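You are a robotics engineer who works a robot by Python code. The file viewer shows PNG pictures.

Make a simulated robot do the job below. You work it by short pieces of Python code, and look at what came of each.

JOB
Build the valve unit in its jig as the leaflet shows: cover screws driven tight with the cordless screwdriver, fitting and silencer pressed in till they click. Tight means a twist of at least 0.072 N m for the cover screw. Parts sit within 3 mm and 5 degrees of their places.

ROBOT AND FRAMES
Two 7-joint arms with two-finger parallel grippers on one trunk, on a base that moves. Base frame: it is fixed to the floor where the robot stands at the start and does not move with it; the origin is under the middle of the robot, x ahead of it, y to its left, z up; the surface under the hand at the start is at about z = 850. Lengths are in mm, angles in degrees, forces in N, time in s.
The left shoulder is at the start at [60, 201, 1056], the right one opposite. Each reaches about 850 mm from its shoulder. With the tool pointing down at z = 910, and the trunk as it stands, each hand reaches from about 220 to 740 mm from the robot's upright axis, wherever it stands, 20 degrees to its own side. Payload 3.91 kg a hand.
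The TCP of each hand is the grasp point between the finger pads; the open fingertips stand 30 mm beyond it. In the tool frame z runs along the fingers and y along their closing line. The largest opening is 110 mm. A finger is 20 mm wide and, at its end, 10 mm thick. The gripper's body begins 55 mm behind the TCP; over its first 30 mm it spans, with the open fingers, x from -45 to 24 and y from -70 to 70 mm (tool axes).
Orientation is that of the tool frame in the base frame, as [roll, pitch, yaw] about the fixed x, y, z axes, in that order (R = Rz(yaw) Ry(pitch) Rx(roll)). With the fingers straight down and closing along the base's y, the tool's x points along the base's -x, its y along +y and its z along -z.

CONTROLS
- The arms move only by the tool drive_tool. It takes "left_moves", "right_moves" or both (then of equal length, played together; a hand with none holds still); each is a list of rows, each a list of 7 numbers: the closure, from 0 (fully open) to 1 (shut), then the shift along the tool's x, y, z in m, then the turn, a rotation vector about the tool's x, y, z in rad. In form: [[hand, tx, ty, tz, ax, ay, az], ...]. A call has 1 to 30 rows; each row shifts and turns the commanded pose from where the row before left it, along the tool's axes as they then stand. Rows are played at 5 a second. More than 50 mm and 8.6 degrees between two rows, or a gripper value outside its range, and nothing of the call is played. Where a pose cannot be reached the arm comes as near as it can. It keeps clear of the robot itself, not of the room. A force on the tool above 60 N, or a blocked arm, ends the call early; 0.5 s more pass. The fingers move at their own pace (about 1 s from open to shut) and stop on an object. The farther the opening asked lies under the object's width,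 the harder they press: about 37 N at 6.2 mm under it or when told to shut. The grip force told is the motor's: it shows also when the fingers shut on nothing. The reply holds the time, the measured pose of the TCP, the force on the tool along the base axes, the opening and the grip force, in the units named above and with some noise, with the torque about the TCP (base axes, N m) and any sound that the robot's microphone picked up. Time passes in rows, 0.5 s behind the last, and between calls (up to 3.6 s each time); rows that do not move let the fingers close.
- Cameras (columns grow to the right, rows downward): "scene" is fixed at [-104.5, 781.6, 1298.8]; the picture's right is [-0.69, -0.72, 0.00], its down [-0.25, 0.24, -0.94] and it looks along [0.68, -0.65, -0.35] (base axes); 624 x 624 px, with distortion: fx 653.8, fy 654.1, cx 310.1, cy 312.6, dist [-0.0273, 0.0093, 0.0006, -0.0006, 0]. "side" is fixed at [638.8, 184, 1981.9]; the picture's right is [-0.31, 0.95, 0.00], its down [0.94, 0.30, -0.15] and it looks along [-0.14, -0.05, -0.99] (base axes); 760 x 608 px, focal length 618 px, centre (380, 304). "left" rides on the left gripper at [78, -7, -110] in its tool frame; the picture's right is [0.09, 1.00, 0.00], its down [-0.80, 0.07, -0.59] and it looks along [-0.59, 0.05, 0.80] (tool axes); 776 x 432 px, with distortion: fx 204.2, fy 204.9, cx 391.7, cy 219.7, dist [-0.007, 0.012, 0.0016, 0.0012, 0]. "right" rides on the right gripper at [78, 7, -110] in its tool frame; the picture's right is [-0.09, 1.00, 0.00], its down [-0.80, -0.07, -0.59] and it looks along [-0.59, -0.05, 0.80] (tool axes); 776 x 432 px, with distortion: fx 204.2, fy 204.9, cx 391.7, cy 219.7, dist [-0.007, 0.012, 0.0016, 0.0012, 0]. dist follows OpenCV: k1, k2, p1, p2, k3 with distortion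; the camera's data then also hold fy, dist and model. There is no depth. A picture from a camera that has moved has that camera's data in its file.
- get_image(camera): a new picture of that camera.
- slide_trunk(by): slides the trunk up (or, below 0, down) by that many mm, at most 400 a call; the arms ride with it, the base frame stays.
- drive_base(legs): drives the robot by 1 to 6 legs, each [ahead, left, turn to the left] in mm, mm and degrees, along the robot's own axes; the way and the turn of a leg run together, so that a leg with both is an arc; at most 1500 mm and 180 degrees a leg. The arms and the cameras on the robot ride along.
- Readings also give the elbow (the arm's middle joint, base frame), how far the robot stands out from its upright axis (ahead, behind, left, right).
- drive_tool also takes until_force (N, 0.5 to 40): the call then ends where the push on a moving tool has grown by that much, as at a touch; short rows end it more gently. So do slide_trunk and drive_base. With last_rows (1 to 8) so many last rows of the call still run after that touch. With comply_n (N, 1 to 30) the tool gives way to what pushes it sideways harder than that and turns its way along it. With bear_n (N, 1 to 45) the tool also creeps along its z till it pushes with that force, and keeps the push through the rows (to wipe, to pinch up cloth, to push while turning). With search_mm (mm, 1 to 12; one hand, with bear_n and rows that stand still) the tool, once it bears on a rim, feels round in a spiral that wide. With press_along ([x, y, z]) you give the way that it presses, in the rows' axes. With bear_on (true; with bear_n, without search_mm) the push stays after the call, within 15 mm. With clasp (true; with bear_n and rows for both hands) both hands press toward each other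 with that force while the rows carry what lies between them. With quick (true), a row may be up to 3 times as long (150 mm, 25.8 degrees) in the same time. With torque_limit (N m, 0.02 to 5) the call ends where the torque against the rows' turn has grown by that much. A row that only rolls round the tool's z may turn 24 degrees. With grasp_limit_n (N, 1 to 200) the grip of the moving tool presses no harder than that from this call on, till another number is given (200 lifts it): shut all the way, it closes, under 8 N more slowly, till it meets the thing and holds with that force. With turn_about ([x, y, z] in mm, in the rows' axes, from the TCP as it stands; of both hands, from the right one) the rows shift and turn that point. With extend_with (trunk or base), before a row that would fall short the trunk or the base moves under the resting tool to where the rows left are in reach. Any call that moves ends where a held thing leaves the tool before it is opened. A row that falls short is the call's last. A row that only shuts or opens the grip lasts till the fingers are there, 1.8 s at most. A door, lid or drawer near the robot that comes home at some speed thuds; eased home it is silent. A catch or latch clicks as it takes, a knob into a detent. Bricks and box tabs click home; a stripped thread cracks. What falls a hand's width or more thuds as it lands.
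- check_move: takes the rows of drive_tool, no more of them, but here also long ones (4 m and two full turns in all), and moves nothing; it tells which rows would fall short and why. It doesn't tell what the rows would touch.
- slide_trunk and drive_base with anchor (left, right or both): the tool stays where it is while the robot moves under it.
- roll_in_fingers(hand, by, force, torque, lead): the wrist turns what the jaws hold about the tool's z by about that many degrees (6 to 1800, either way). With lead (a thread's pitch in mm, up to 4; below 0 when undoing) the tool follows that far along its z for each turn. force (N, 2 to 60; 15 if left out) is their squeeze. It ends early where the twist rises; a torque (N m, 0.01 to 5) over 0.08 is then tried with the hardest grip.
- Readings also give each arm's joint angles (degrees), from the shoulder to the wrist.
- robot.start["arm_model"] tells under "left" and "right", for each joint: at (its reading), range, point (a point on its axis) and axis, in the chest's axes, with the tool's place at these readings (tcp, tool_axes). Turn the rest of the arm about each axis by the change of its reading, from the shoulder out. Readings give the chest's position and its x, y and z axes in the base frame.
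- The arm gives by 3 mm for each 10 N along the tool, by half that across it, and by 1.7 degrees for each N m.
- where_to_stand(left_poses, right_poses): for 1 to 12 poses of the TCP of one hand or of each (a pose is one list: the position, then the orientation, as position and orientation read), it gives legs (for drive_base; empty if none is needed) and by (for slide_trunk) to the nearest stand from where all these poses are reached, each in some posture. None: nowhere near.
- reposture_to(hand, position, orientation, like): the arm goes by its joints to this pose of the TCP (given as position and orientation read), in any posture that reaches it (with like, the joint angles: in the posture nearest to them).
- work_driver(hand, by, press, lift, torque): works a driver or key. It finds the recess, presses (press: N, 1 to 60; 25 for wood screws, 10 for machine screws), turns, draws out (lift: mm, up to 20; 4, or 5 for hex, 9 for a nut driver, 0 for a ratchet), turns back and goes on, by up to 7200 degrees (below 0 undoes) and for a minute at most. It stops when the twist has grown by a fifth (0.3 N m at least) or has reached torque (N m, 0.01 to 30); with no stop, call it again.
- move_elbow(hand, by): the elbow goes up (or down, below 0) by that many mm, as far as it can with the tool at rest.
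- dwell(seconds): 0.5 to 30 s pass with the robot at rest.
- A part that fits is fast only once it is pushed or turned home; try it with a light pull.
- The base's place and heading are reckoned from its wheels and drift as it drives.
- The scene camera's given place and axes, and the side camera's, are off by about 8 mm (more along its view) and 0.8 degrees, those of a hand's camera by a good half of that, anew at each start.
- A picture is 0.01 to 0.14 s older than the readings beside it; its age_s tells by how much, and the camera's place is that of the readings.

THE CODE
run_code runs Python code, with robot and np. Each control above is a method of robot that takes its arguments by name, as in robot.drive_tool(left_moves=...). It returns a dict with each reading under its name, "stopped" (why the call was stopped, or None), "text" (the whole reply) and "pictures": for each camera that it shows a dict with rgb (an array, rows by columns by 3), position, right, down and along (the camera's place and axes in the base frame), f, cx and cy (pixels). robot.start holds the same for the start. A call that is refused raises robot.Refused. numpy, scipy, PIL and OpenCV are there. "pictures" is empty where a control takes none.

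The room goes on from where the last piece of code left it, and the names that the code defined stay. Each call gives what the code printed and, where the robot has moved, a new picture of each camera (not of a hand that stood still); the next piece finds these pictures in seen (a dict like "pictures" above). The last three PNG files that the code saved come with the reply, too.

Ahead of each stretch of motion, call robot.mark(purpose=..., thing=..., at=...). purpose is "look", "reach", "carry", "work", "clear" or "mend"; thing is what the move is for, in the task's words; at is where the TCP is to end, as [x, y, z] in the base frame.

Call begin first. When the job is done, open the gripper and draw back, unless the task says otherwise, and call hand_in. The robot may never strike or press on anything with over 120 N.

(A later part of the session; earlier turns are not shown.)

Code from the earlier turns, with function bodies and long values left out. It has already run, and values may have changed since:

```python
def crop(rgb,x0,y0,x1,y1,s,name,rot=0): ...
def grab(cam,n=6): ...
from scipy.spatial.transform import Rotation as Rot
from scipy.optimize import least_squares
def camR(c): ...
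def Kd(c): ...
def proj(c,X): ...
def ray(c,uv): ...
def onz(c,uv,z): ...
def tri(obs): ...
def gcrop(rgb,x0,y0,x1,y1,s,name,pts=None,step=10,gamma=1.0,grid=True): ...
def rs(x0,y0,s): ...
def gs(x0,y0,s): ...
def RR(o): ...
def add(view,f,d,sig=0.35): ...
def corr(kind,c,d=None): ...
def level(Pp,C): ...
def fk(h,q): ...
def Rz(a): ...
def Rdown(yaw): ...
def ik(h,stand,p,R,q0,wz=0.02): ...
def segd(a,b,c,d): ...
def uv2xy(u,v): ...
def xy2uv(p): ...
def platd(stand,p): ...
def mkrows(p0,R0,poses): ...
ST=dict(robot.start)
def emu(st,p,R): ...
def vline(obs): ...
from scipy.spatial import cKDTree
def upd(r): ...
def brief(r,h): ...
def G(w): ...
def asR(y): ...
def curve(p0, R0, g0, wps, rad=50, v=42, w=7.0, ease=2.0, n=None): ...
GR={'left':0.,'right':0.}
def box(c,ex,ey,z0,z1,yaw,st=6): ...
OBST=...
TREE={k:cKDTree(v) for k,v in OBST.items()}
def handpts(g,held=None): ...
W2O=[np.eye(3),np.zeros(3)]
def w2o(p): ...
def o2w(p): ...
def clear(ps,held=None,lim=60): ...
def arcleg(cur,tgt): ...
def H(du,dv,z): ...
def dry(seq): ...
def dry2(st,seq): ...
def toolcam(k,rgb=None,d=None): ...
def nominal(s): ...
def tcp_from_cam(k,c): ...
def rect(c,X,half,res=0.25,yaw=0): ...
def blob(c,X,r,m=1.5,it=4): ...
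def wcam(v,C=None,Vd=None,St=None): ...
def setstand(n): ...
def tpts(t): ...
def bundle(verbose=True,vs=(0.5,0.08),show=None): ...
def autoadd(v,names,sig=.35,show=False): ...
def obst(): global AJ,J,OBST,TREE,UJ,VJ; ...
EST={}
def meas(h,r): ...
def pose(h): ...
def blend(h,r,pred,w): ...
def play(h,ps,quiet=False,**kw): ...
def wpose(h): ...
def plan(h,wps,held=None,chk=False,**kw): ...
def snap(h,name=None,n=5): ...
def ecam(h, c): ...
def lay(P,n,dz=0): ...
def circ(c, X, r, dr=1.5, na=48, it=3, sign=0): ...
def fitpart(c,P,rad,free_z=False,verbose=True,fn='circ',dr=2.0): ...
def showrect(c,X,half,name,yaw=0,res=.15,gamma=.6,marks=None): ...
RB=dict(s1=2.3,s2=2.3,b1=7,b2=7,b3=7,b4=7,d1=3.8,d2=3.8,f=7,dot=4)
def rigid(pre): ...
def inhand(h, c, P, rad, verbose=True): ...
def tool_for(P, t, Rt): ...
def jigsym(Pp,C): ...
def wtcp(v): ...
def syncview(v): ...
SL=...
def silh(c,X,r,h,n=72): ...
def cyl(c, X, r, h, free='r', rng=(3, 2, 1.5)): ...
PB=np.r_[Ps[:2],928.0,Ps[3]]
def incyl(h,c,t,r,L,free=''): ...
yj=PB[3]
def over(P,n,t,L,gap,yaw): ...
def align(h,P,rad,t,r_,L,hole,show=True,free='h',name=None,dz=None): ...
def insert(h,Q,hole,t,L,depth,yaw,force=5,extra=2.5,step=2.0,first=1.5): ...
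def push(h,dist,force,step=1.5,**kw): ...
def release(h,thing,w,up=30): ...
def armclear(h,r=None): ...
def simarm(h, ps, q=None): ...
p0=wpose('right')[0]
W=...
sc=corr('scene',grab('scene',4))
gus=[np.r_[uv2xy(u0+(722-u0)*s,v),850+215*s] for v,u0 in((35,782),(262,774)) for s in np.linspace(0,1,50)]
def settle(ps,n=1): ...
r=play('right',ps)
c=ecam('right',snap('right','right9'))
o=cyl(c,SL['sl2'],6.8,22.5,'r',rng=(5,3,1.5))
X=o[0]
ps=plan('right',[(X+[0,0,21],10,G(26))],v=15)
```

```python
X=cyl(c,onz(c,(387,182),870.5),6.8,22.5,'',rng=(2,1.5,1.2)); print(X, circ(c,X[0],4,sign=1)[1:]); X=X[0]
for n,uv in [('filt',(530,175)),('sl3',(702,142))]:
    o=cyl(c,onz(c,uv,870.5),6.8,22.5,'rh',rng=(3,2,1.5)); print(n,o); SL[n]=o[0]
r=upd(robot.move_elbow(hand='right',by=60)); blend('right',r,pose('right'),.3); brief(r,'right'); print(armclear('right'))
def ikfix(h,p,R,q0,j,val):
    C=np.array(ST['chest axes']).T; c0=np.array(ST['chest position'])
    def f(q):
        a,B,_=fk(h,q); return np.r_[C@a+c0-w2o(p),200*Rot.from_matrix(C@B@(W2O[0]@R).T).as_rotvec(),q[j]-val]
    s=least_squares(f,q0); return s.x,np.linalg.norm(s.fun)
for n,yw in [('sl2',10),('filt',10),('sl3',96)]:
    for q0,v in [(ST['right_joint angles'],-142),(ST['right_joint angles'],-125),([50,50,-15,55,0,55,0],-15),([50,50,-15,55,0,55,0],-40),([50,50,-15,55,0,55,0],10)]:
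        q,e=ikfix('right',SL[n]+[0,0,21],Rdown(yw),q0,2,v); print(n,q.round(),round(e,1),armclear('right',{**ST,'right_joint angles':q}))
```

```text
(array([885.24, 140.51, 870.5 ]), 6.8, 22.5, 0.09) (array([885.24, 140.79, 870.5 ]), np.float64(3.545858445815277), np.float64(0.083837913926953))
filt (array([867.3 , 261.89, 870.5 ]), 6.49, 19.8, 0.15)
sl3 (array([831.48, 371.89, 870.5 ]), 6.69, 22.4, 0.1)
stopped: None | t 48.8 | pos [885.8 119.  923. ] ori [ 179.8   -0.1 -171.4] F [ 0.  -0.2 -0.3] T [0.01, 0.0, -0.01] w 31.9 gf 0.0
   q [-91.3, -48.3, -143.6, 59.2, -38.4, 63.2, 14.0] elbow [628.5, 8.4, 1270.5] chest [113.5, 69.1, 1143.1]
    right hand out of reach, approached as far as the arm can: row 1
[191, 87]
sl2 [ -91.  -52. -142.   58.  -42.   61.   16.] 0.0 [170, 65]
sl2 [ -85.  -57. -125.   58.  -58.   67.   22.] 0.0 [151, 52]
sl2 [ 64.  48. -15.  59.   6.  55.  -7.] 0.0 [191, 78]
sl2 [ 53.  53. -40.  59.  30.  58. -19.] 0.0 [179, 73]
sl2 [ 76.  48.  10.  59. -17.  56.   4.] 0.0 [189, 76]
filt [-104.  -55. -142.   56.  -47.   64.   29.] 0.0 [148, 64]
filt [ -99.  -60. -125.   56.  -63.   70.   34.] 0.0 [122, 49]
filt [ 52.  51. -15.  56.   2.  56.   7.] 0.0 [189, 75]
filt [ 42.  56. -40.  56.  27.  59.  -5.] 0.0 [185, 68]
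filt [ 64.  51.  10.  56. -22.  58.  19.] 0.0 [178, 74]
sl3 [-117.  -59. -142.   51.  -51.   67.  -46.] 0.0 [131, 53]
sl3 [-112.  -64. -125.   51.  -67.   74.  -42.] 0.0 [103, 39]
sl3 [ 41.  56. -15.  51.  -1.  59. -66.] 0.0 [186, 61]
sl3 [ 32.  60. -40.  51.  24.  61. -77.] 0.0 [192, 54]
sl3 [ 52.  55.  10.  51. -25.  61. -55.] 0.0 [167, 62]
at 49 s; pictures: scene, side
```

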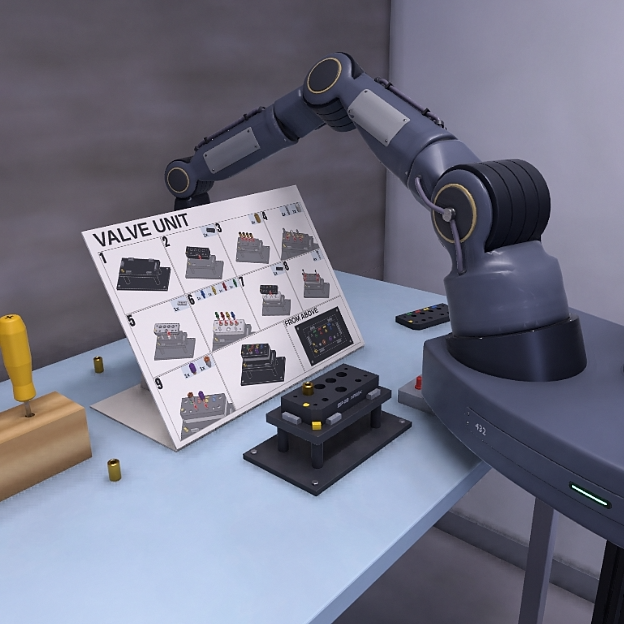

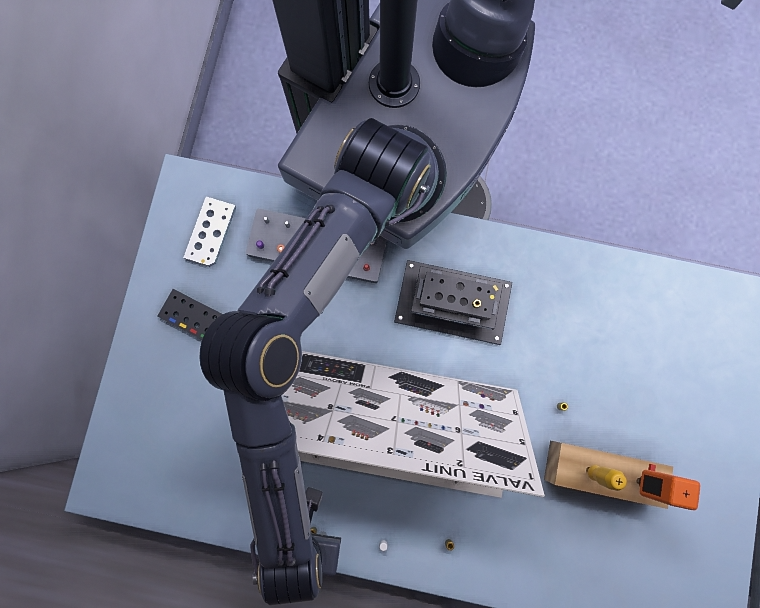

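```python
def pick(h,X,yaw,dz,w,wshut=4,v=18,via=None):
    p=wpose(h)[0]; W=[]
    if np.linalg.norm(p[:2]-X[:2])>3: W=[(X+[0,0,max(36,min(p[2]-X[2]-5,42))],yaw,G(w),8)]
    ps=plan(h,W+[(X+[0,0,dz],yaw,G(w))],v=v); ps+=[(ps[-1][0],ps[-1][1],G(wshut))]
    return play(h,ps)
r=pick('right',X,10,22.5,26); print(armclear('right'),wpose('right')[0]-X)
c=ecam('right',snap('right')); p,R=wpose('right'); z=(R.T@(X-p))[2]
ts,o=incyl('right',c,np.array([0,0,z]),6.8,22.3,'h'); print(ts,o)
gcrop(c['rgb'],355,160,420,225,8,'a.png',silh(c,o[0],6.8,o[2],12),gamma=.7);
```

```text
4 rows; clear {'leaflet': (43, 3), 'wall': (40, 3), 'table': (16, 3)}
stopped: None | t 50.7 | pos [887.1 121.6 892.3] ori [-179.7    0.1 -171.9] F [ 0.   0.5 -0.4] T [0.0, 0.01, -0.04] w 12.6 gf 33.3
   q [-89.3, -53.5, -137.7, 58.7, -46.6, 62.5, 18.1] elbow [634.8, -2.9, 1240.8] chest [113.3, 68.9, 1145.8]
    right joints allow a turn about the tool's z of: [150.0, -190.0]
[167, 63] [ 0.2   0.6  22.25]
[-0.75 -0.41 22.26] (array([886.28, 140.8 , 870.5 ]), 6.8, 21.9, 0.18)
at 51 s; pictures: scene, right, side, a.png
```

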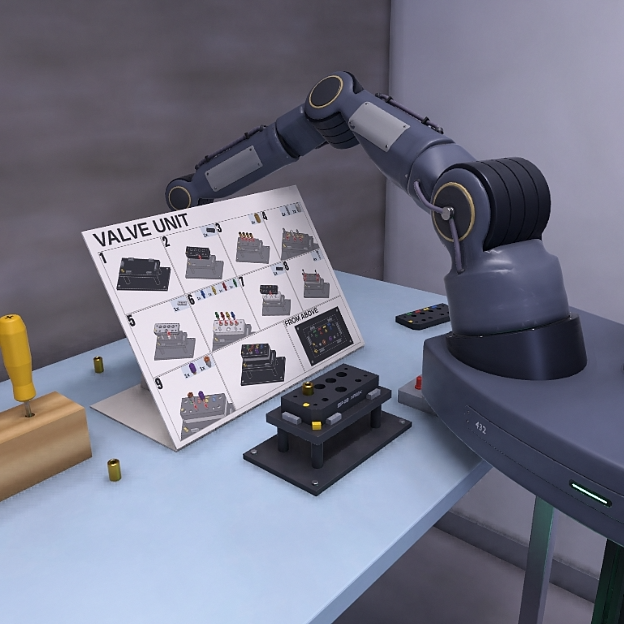

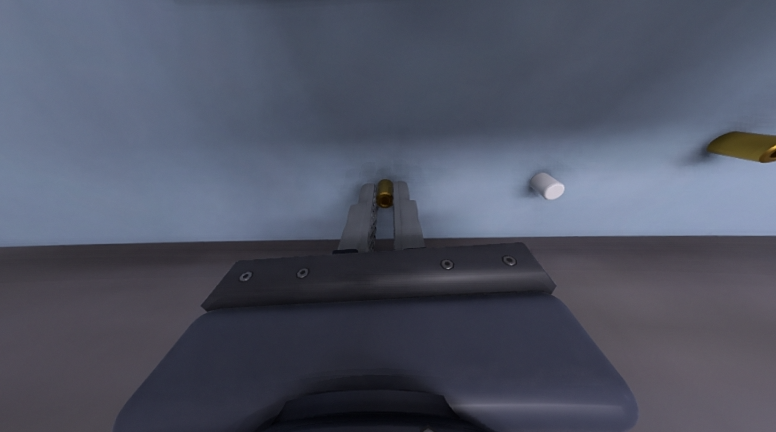

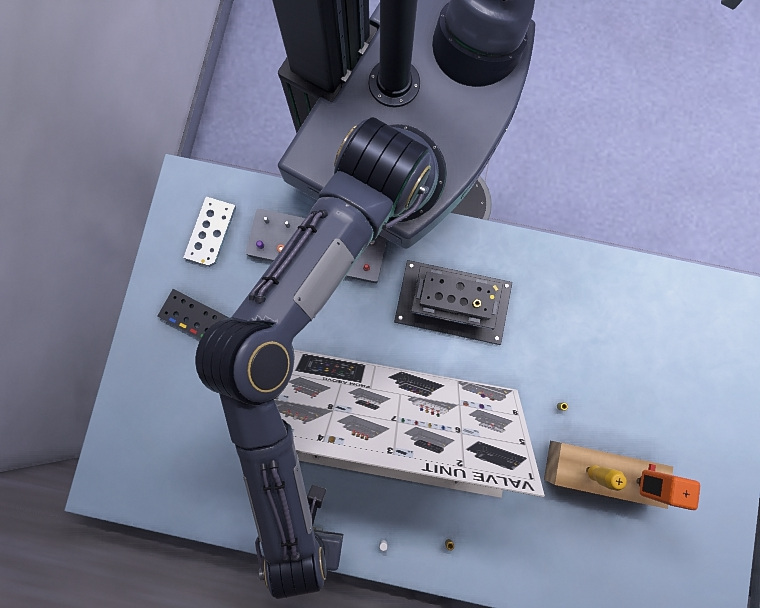

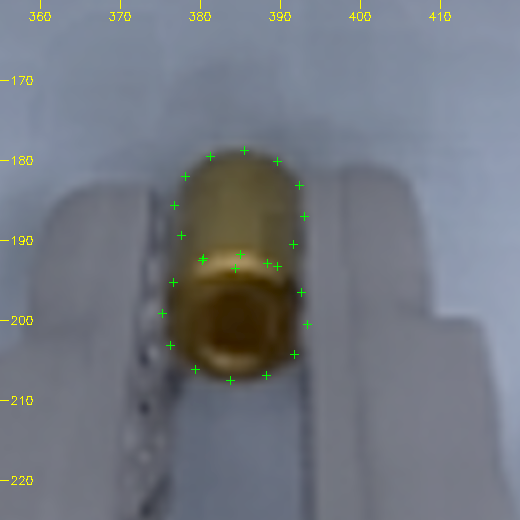

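```python
LS=22.0; ts=ts+[0.55,0,-0.9]; held=box((0,0),7,7,20,45,0); g=GR['right']
p0=wpose('right')[0]; tg=over(PB,'b3',ts,LS,6,yj)
robot.mark(purpose='carry',thing='brass sleeve',at=list(map(float,w2o(tg-[0,0,16]))))
W=[(np.r_[p0[:2],1190],10,g,60),([720,175,1195],30,g),([540,245,1165],75,g,80),(tg+[8,4,50],yj,g,30),(tg+[0,0,20],yj,g,10),(tg,yj,g)]
ps=settle(plan('right',W,held,rad=70)); print(simarm('right',ps)[:4]); r=play('right',ps); print(wpose('right')[0]-tg)
RBv={n:RB[n] for n in('s1','s2','b1','b2','d1','f')}
def look(h,P,rad,t,L,hole,rr=None,name=None):
    c=ecam(h,snap(h,name)); Q,ob=fitpart(c,P,rad,free_z=True); p,R=wpose(h)
    if rr: o=circ(c,p+R@t,rr,dr=1.2); print('ring',R.T@(o[1]-p),np.round(o[2:],2))
    print('to hole',lay(Q,hole)-(p+R@(t+[0,0,L])),'part off',Q-P); return Q,c
Q,c=look('right',PB,RBv,ts,LS,'b3',6.7)
```

```text
25 rows; clear {'leaflet': (36, 11), 'wall': (40, 6), 'table': (11, 0), 'jig': (4, 24)}
[(903, 1248, 70), (933, 1265, 91), (974, 1286, 119), (1015, 1304, 148)]
stopped: None | t 57.1 | pos [435.3 265.2 978.4] ori [179.8  -0.2 -85.7] F [ 0.2  0.  -0.4] T [0.0, 0.02, 0.04] w 12.6 gf 33.1
   q [-28.6, 14.9, -46.2, 140.6, -20.7, 24.9, -15.4] elbow [411.0, 137.9, 1467.6] chest [112.4, 69.0, 1145.0]
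    right joints allow a turn about the tool's z of: [280.0, -180.0]
[1.24 2.01 0.73]
pose [420.44 256.67 929.12  95.88] | px res {'s1': (0.1, 2.5), 's2': (0.1, 2.3), 'b1': (0.1, 7.1), 'b2': (0.1, 7.1), 'd1': (0.0, 3.9), 'f': (0.2, 7.1)}
ring [-1.18 -0.11 21.36] [6.37 0.12]
to hole [-0.69 -3.75 -5.61] part off [ 0.43 -1.84  1.12 -0.13]
at 57 s; pictures: scene, right, side
```

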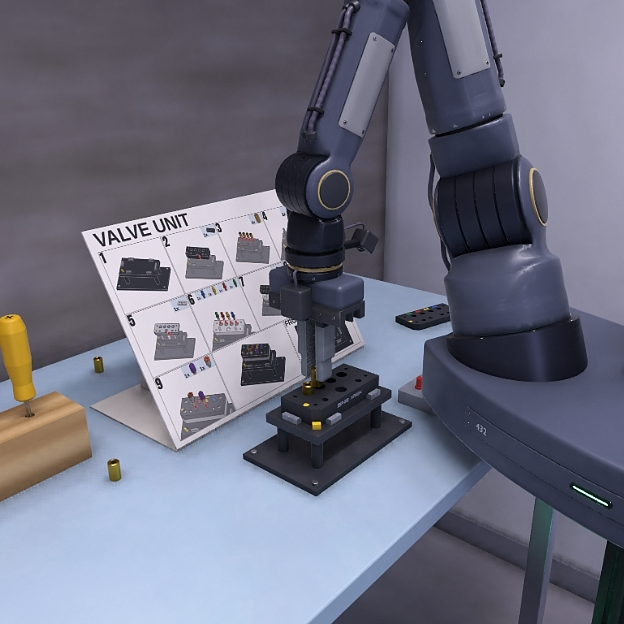

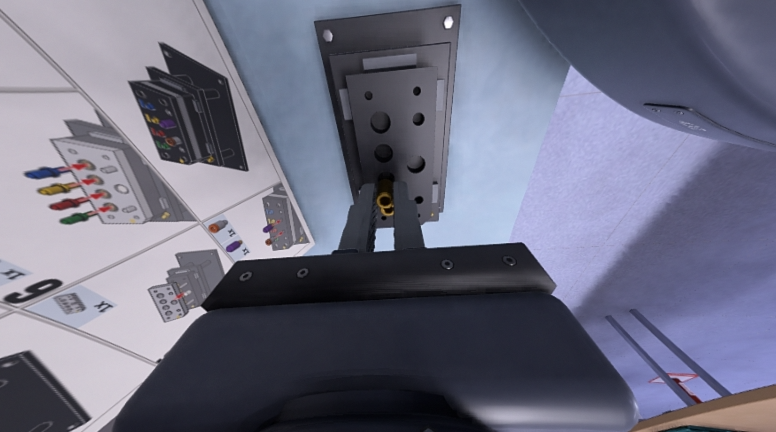

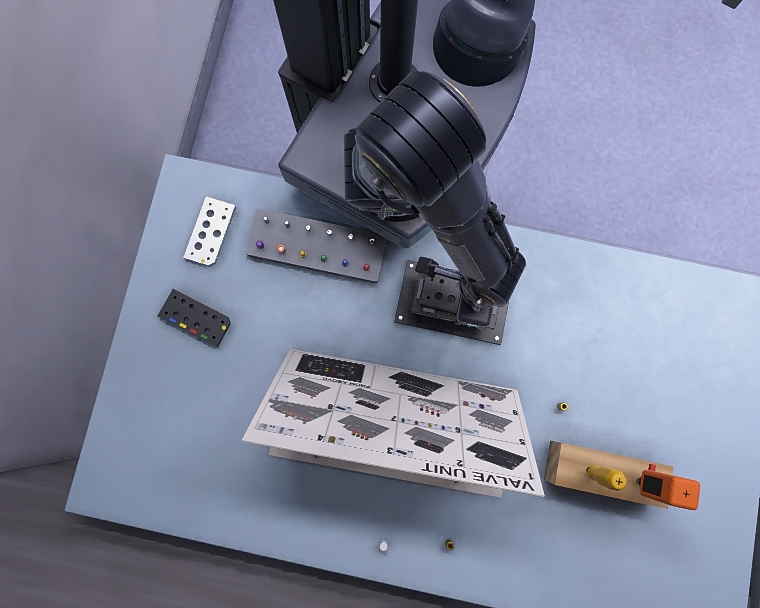

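```python
gcrop(c['rgb'],355,160,420,225,8,'a.png',silh(c,wpose('right')[0]+wpose('right')[1]@ts,6.8,22,12),gamma=.7)
r,tg=insert('right',Q,'b3',ts+[-.2,0,0],LS,10,yj,force=6,extra=2,first=2.5)
c=ecam('right',snap('right')); Q2,_=fitpart(c,Q,RBv,free_z=True,verbose=False); p,R=wpose('right'); print('hole in tool',R.T@(lay(Q2,'b3')-p),ts)
```

```text
shift [-0.77 -4.07] gap 5.6
stopped: stopped in row 10 (right hand): the force on the tool changed by as much as was asked; the commanded pose now lies on the row's line, as far along as the tool got | t 59.7 | pos [434.4 261.1 962.6] ori [-179.5    0.4  -85.6] F [2.  1.8 0.6] T [0.06, -0.06, -0.03] w 12.6 gf 32.8
   q [-25.7, 18.3, -45.0, 142.4, -20.3, 18.9, -16.3] elbow [410.7, 154.9, 1461.4] chest [112.5, 69.3, 1144.9]
    right joints allow a turn about the tool's z of: [280.0, -180.0] / stopped in row 10 (right hand): the force on the tool changed by as much as was asked; the commanded pose now lies on the row's line, as far along as the tool got
depth 9.9
hole in tool [-1.21 -0.57 34.06] [-0.2  -0.41 21.36]
at 60 s; pictures: scene, right, side, a.png
```

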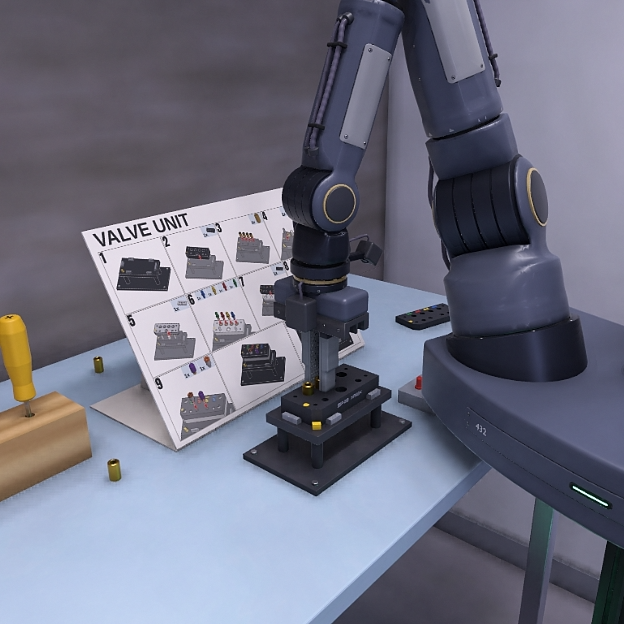

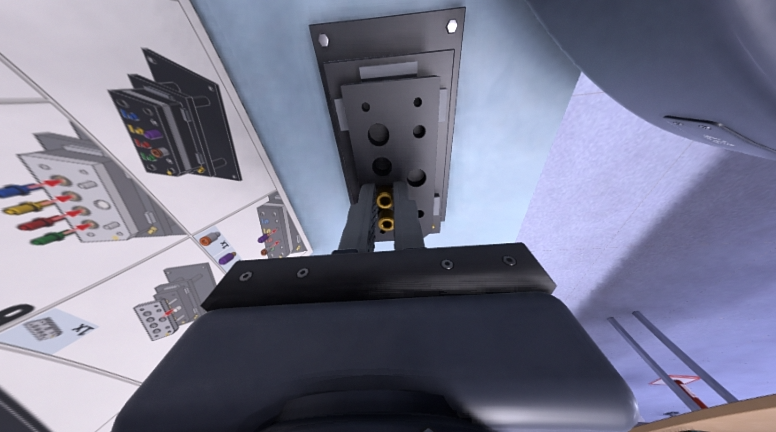

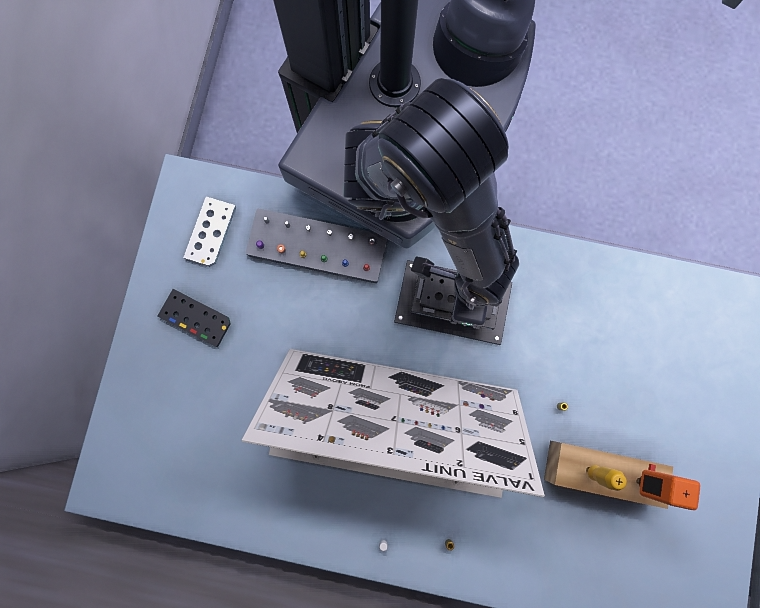

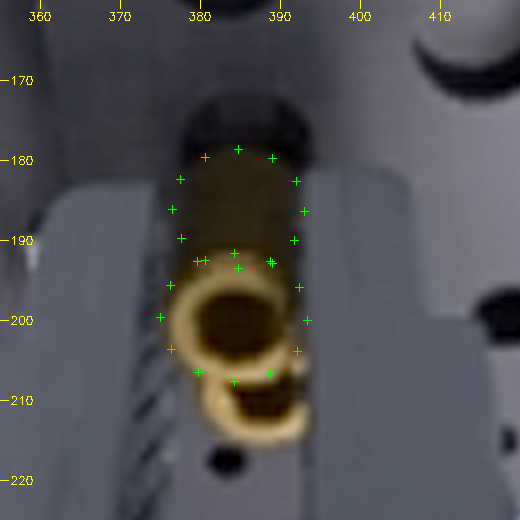

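```python
p0=wpose('right')[0]
release('right','brass sleeve',21)
robot.mark(purpose='reach',thing='brass sleeve',at=list(map(float,w2o(SL['sl3']+[0,0,22]))))
W=[(p0+[0,0,40],yj,G(22),20),([520,310,1170],yj,G(28),80),([690,345,1185],yj,G(30)),(np.r_[SL['sl3'][:2]-[5,0],1180],yj,G(30),40),(np.r_[SL['sl3'][:2],1080],yj,G(30))]
ps=plan('right',W,rad=70); print(simarm('right',ps)[-4:])
r=play('right',ps); print(armclear('right'))
```

```text
17 rows; clear {'jig': (15, 0), 'leaflet': (42, 9), 'wall': (58, 16)}
[(1162, 1344, 246), (1121, 1335, 219), (1090, 1328, 197), (1080, 1325, 190)]
stopped: None | t 64.5 | pos [ 836.7  350.1 1077.2] ori [179.5   0.  -85.6] F [-1.3 -0.2  0. ] T [0.0, 0.04, -0.03] w 29.3 gf 0.1
   q [25.2, 45.3, -47.3, 46.4, 21.2, 81.1, -75.5] elbow [546.6, 246.3, 1332.8] chest [111.9, 69.4, 1143.8]
    right joints allow a turn about the tool's z of: [260.0, -100.0]
[278, 190]
at 64 s; pictures: scene, right, side
```

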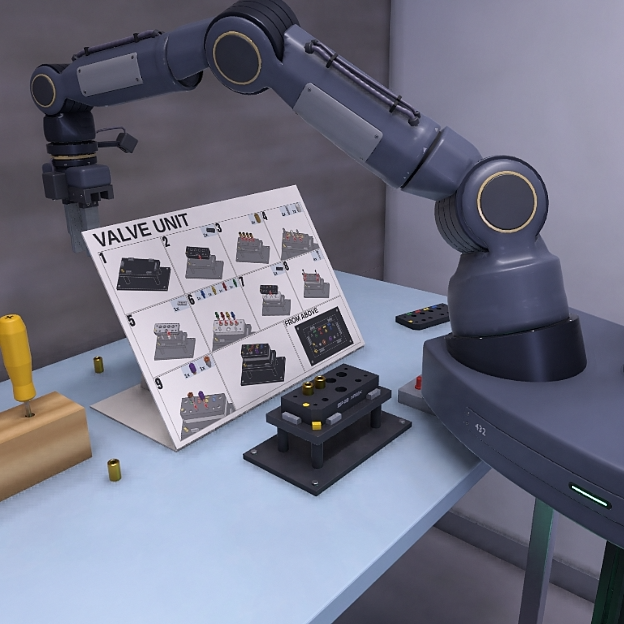

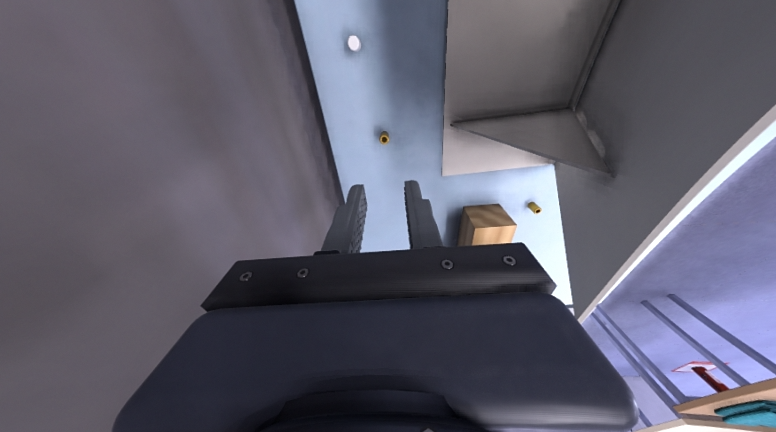

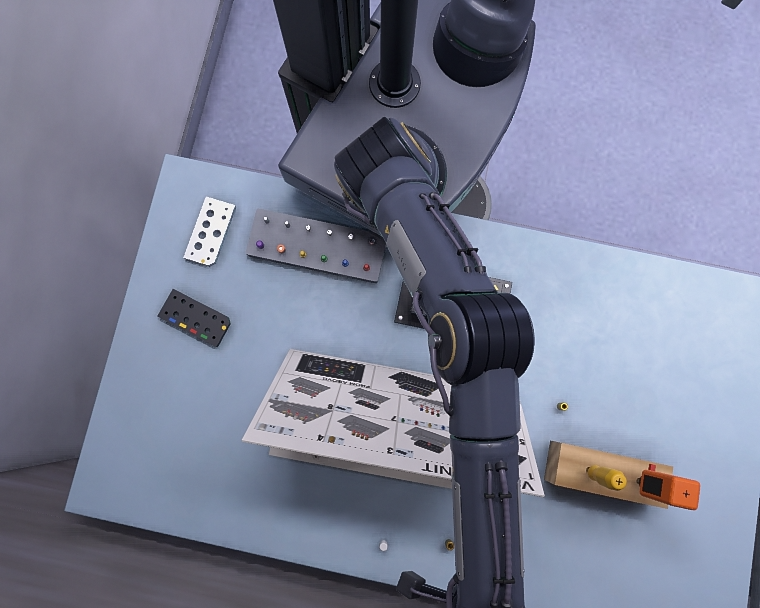

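```python
ps=settle(plan('right',[(SL['sl3']+[0,0,57],yj,G(30))])); print(simarm('right',ps)[-2:]); r=play('right',ps); print(armclear('right'))
c=ecam('right',snap('right')); o=cyl(c,SL['sl3'],6.8,22.3,'',rng=(4,2,1.5,1.2)); X=o[0]; print(o,circ(c,X,3.8,sign=1)[1:])
gcrop(c['rgb'],350,145,420,205,7,'a.png',silh(c,X,6.8,22.3,12),gamma=.7)
ps=plan('right',[(X+[0,0,22.5],yj,G(26))],v=15); print(simarm('right',ps))
```

```text
6 rows; clear {'wall': (58, 5), 'table': (50, 5), 'leaflet': (59, 5)}
[(928, 1268, 78), (928, 1268, 78)]
stopped: None | t 66.7 | pos [843.8 354.8 928. ] ori [-179.8   -0.1  -85.6] F [ 0.3 -0.2 -0.6] T [0.02, 0.0, -0.02] w 29.3 gf 0.0
   q [30.2, 57.4, -43.6, 50.6, 25.7, 64.7, -77.7] elbow [571.3, 275.2, 1267.1] chest [112.7, 70.5, 1145.7]
    right joints allow a turn about the tool's z of: [260.0, -110.0]
[210, 81]
(array([833.16, 372.21, 870.5 ]), 6.8, 22.3, 0.28) (array([832.48, 375.2 , 870.5 ]), np.float64(3.687705420726966), np.float64(0.08348692782828773))
5 rows; clear {'wall': (53, 0), 'table': (16, 4), 'leaflet': (52, 4)}
[(925, 1264, 77), (916, 1260, 71), (905, 1254, 63), (896, 1249, 56), (893, 1248, 54)]
at 67 s; pictures: scene, right, side, a.png
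```

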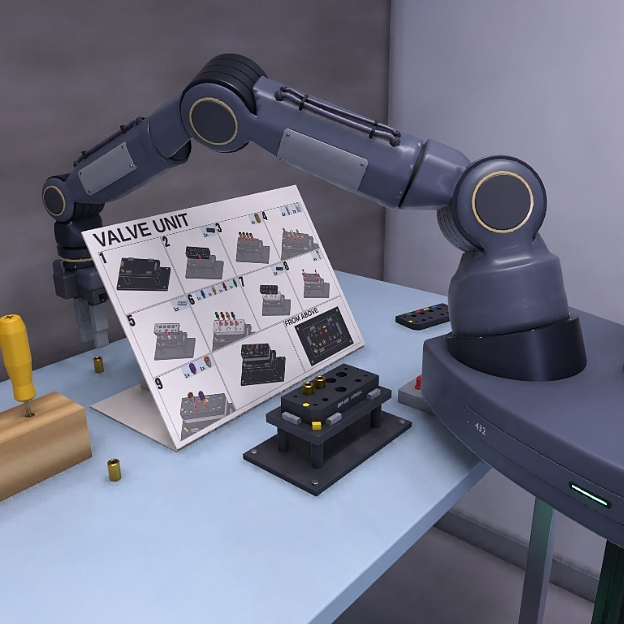

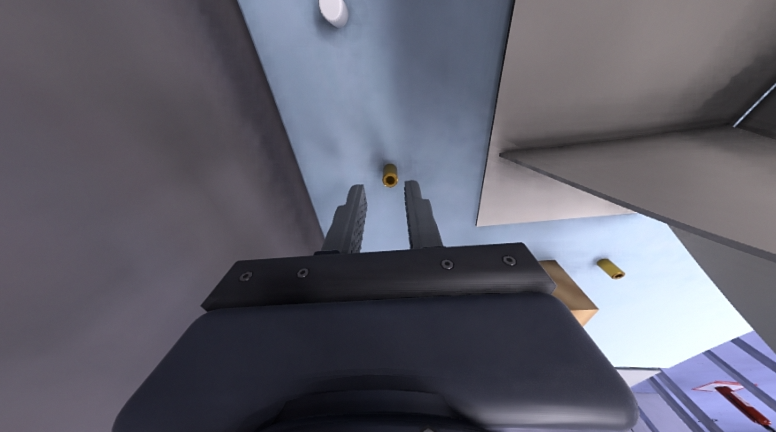

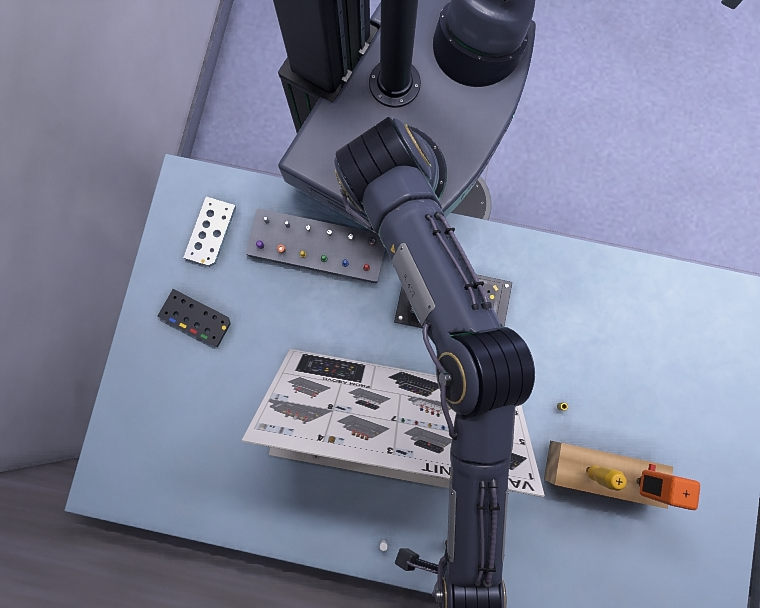

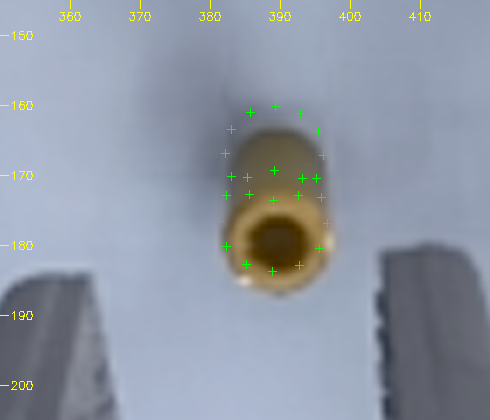

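```python
o=cyl(c,onz(c,(389.7,179.5),870.5),6.8,22.3,'',rng=(2,1.5,1.2)); X=o[0]; print(o)
r=upd(robot.move_elbow(hand='right',by=15)); blend('right',r,pose('right'),.3); brief(r,'right'); print(armclear('right'))
ps=plan('right',[(X+[0,0,22.5],yj,G(26))],v=15); sim=simarm('right',ps); print(sim)
if sim[-1][2]>=56:
    r=pick('right',X,yj,22.5,26,v=15); print(armclear('right'),wpose('right')[0]-X)
    c=ecam('right',snap('right')); p,R=wpose('right'); z=(R.T@(X-p))[2]
    ts,o=incyl('right',c,np.array([0,0,z]),6.8,22.3,'h'); print(ts,o)
    gcrop(c['rgb'],355,160,420,225,7,'a.png',silh(c,o[0],6.8,o[2],12),gamma=.7)
```

```text
(array([832.7 , 375.25, 870.5 ]), 6.8, 22.3, 0.1)
stopped: None | t 67.7 | pos [844.1 354.3 927.8] ori [-179.8   -0.2  -85.6] F [ 0.2 -0.4  0.7] T [0.01, 0.02, -0.01] w 29.3 gf 0.0
   q [35.6, 54.1, -28.2, 50.7, 10.6, 62.8, -71.3] elbow [588.0, 245.0, 1277.1] chest [112.0, 68.7, 1145.0]
[210, 84]
5 rows; clear {'wall': (53, 0), 'table': (16, 4), 'leaflet': (52, 4)}
[(925, 1271, 81), (916, 1267, 75), (905, 1261, 67), (896, 1256, 61), (893, 1254, 59)]
5 rows; clear {'wall': (54, 0), 'table': (16, 4), 'leaflet': (52, 4)}
stopped: None | t 69.8 | pos [837.  355.  894.9] ori [179.7   0.  -85.6] F [-0.1  0.5 -0.3] T [0.02, 0.0, -0.01] w 12.5 gf 35.1
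   q [36.5, 57.0, -27.2, 51.4, 11.3, 59.5, -71.4] elbow [591.2, 248.0, 1260.1] chest [111.9, 68.8, 1145.1]
    right joints allow a turn about the tool's z of: [260.0, -110.0]
[194, 61] [-3.48 -1.12 24.4 ]
[-0.06 -0.33 24.38] (array([829.41, 374.21, 870.52]), 6.8, 22.4, 0.2)
at 70 s; pictures: scene, right, side, a.png
```

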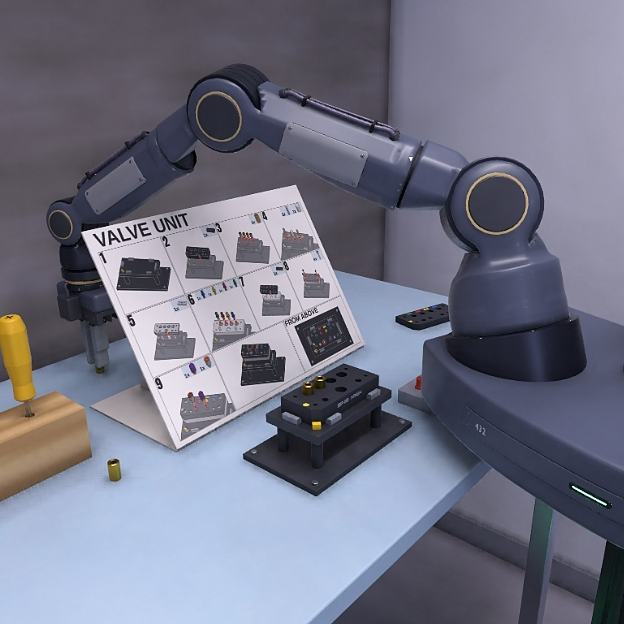

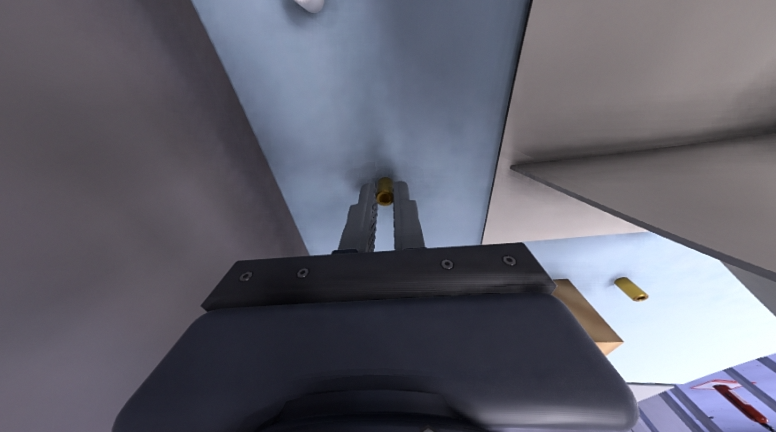

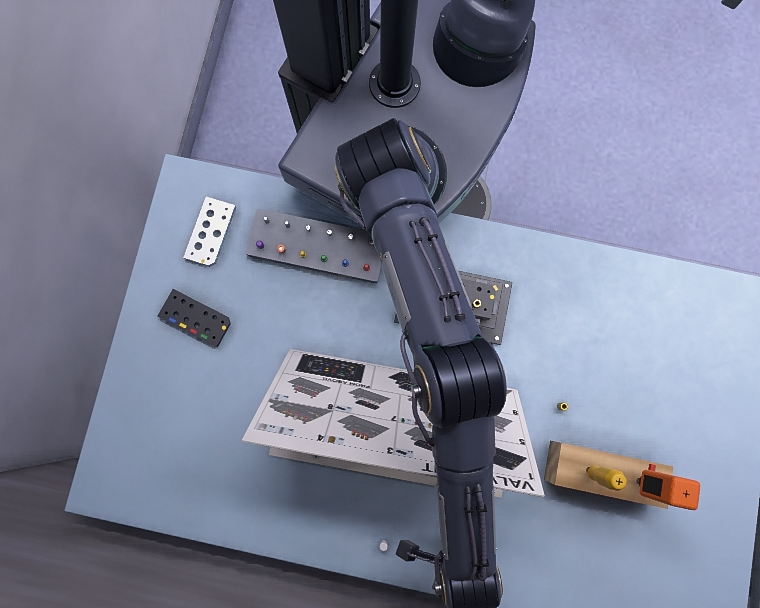

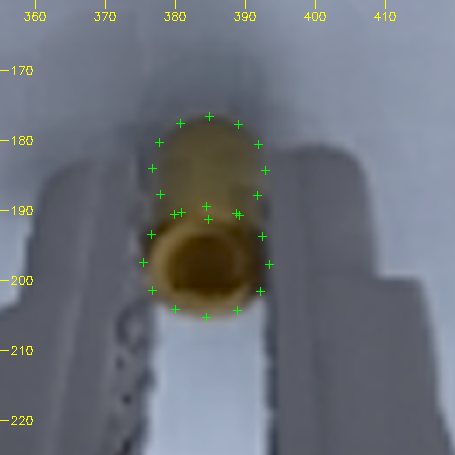

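```python
ts=ts+[0.1,0,-0.3]; g=GR['right']; held=box((0,0),7,7,24,47,0)
PB=np.array([420.3,257.6,928.3,95.9])
p0=wpose('right')[0]; tg=over(PB,'b2',ts,LS,7,yj)
robot.mark(purpose='carry',thing='brass sleeve',at=list(map(float,w2o(tg-[0,0,17]))))
W=[(np.r_[p0[:2],1195],yj,g,55),([690,340,1198],yj,g),([520,285,1170],yj,g,80),(tg+[8,2,55],yj,g,30),(tg+[0,0,22],yj,g,10),(tg,yj,g)]
ps=settle(plan('right',W,held,rad=70)); r=play('right',ps); print(wpose('right')[0]-tg)
RBv={n:RB[n] for n in('s1','s2','b1','d1','f')}
Q,c=look('right',PB,RBv,ts,LS,'b2',6.7)
gcrop(c['rgb'],355,160,420,225,7,'a.png',silh(c,wpose('right')[0]+wpose('right')[1]@ts,6.8,22,12),gamma=.7);
```

```text
22 rows; clear {'leaflet': (38, 10), 'wall': (59, 0), 'table': (11, 0), 'jig': (6, 21)}
stopped: None | t 75.3 | pos [434.9 243.4 977.1] ori [-179.8   -0.3  -85.7] F [-0.5 -0.4  0. ] T [0.01, -0.04, 0.03] w 12.5 gf 34.6
   q [-5.0, 8.6, -22.4, 143.8, -37.4, 27.3, -1.7] elbow [438.6, 102.1, 1463.1] chest [112.8, 69.3, 1144.5]
    right joints allow a turn about the tool's z of: [280.0, -180.0]
[-0.65  3.63 -4.28]
pose [419.9  257.13 927.6   95.86] | px res {'s1': (0.2, 2.3), 's2': (0.2, 2.2), 'b1': (0.1, 7.1), 'd1': (0.1, 3.8), 'f': (0.2, 7.0)}
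ring [-0.6  -0.22 24.08] [6.58 0.17]
to hole [ 0.06 -3.88 -3.42] part off [-0.4  -0.47 -0.7  -0.04]
at 75 s; pictures: scene, right, side, a.png
```

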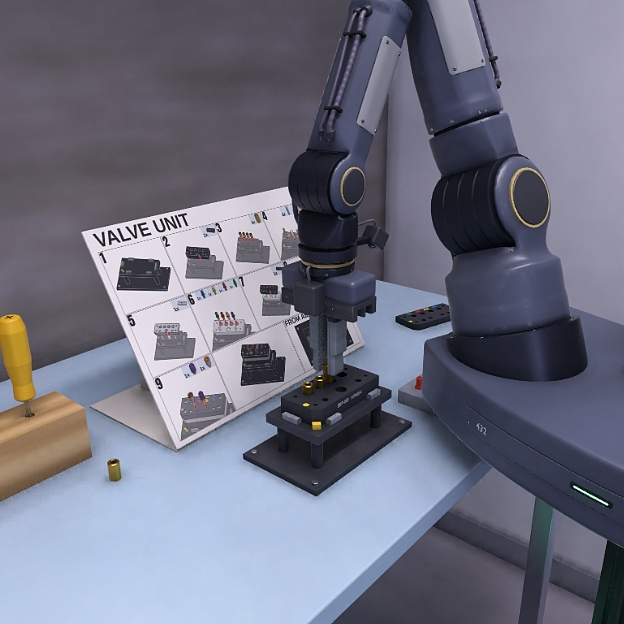

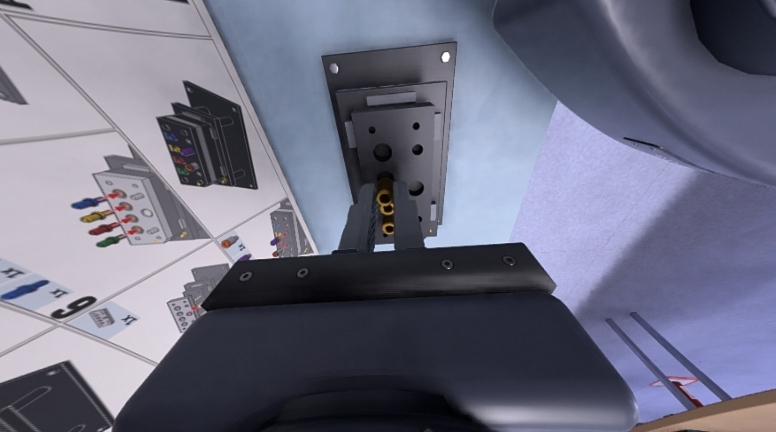

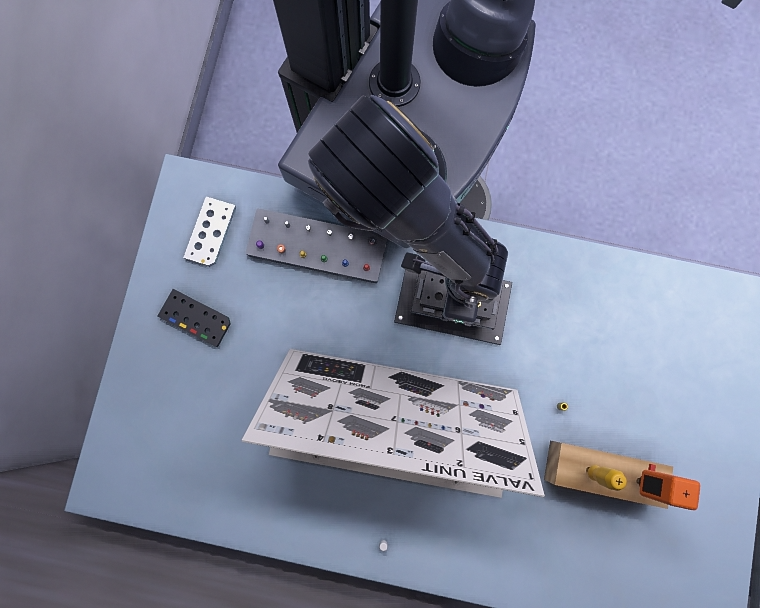

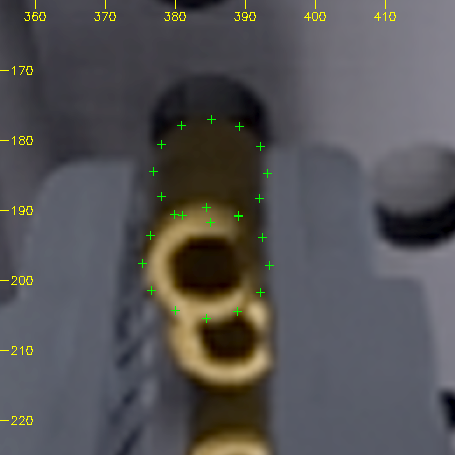

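```python
def blend(h,r,pred,w):
    p,R=meas(h,r); Rp=pose(h)[1] if pred is None else pred[1]
    dR=np.degrees(Rot.from_matrix(R@Rp.T).magnitude())
    Rn=R if dR>1.5 else Rot.from_matrix([Rp,R]).mean([.72,.28]).as_matrix()
    if pred is None or r.get('stopped') or np.linalg.norm(p-pred[0])>6: EST[h]=(p,Rn)
    else: EST[h]=(pred[0]*(1-w)+p*w,Rn)
r,tg=insert('right',Q,'b2',ts+[-.2,0,0],LS,10,yj,force=6,extra=2,first=2.5)
c=ecam('right',snap('right')); Q2,_=fitpart(c,Q,RBv,free_z=True,verbose=False); p,R=wpose('right'); print('hole in tool',R.T@(lay(Q2,'b2')-p),ts)
```

```text
shift [ 0.27 -4.3 ] gap 3.4
stopped: stopped in row 10 (right hand): the force on the tool changed by as much as was asked; the commanded pose now lies on the row's line, as far along as the tool got | t 77.9 | pos [436.3 239.3 964.5] ori [-179.8    0.4  -85.7] F [-0.7  2.4 -0.3] T [0.09, 0.03, 0.01] w 12.5 gf 35.5
   q [-3.9, 11.1, -24.2, 145.3, -40.7, 22.1, 0.1] elbow [440.3, 115.5, 1457.2] chest [112.7, 69.6, 1144.5]
    right joints allow a turn about the tool's z of: [280.0, -180.0] / stopped in row 10 (right hand): the force on the tool changed by as much as was asked; the commanded pose now lies on the row's line, as far along as the tool got
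depth 9.2
hole in tool [-0.75 -0.38 36.58] [ 0.04 -0.33 24.08]
at 78 s; pictures: scene, right, side
```

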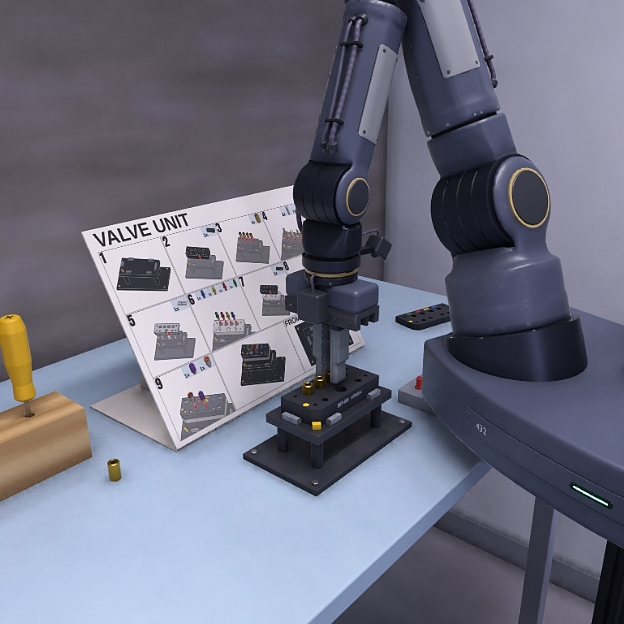

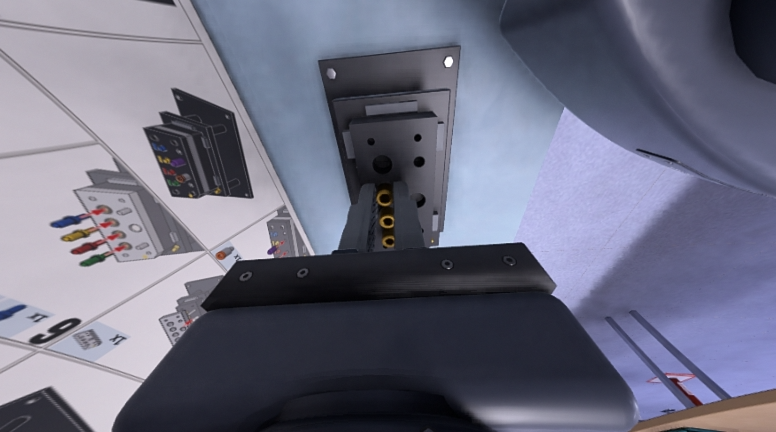

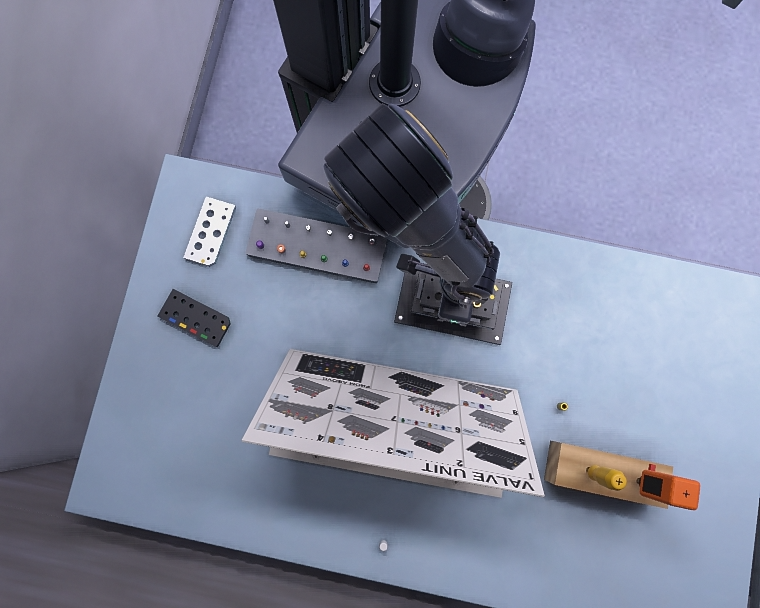

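```python
cn=vline([(wcam('side0'),(0,472.5)),(wcam('side0'),(78,457.3)),(wcam('scene0'),(386,150)),(wcam('scene0'),(383,278)),(wcam('right7'),(0,306)),(wcam('right7'),(190,198)),(wcam('right3'),(0,284)),(wcam('right3'),(214,173))]); print(cn,xy2uv(cn))
print(tri([(wcam('side0'),rs(150,470,4)(934,306)),(wcam('right9'),(530.3,175.3)),(wcam('right8'),(461.3,123))]))
```

```text
[1051.85 -583.24] [ 988.72 -684.83]
(array([867.66, 266.58, 867.77]), [array([-0.5,  0.2]), array([-0.4, -0.5]), array([ 0.7, -0.1])])
at 78 s; pictures: none, as the robot has not moved
```

```python
SL['filt']=np.array([867.7,265.5,867.8])
p0=wpose('right')[0]
release('right','brass sleeve',21)
robot.mark(purpose='reach',thing='white filter',at=list(map(float,w2o(SL['filt']+[0,0,22]))))
W=[(p0+[0,0,40],yj,G(22),20),([530,270,1170],yj,G(28),80),([700,268,1188],yj,G(30)),(np.r_[SL['filt'][:2]-[8,0],1185],yj,G(30),55),(SL['filt']+[0,0,150],yj,G(30)),(SL['filt']+[0,0,75],yj,G(30))]
ps=settle(plan('right',W,rad=70)); print(simarm('right',ps)[-3:])
r=play('right',ps); print(armclear('right'),wpose('right')[0]-W[-1][0])
c=ecam('right',snap('right')); o=circ(c,SL['filt'],6.3,dr=3,sign=-1); print(o[1:]); o=cyl(c,o[1],6.5,20,'r',rng=(2,1.5,1.2)); X=o[0]; print(o)
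gcrop(c['rgb'],350,135,420,195,7,'a.png',silh(c,X,o[1],20,12),gamma=.9)
ps=plan('right',[(X+[0,0,22],yj,G(26))],v=15); print(simarm('right',ps))
```

```text
21 rows; clear {'jig': (17, 0), 'leaflet': (44, 9), 'wall': (32, 18)}
[(953, 1296, 111), (943, 1291, 104), (943, 1291, 104)]
stopped: None | t 83.7 | pos [872.8 245.3 940.8] ori [180.    0.2 -85.4] F [-0.2 -0.9 -0.3] T [-0.01, 0.02, -0.04] w 29.8 gf 0.1
   q [43.1, 49.2, -33.8, 55.8, 18.2, 62.3, -86.8] elbow [599.1, 202.8, 1292.1] chest [112.8, 69.3, 1145.7]
    right joints allow a turn about the tool's z of: [270.0, -100.0]
[218, 105] [ 0.26 -0.02 -1.4 ]
(array([867.77, 265.56, 867.8 ]), np.float64(6.643717910679142), np.float64(0.06902233641339102))
(array([867.85, 265.6 , 867.8 ]), 6.63, 20.0, 0.06)
6 rows; clear {'wall': (32, 3), 'table': (13, 5)}
[(938, 1290, 102), (928, 1285, 95), (916, 1278, 87), (903, 1270, 78), (893, 1264, 72), (890, 1262, 70)]
at 84 s; pictures: scene, right, side, a.png
```

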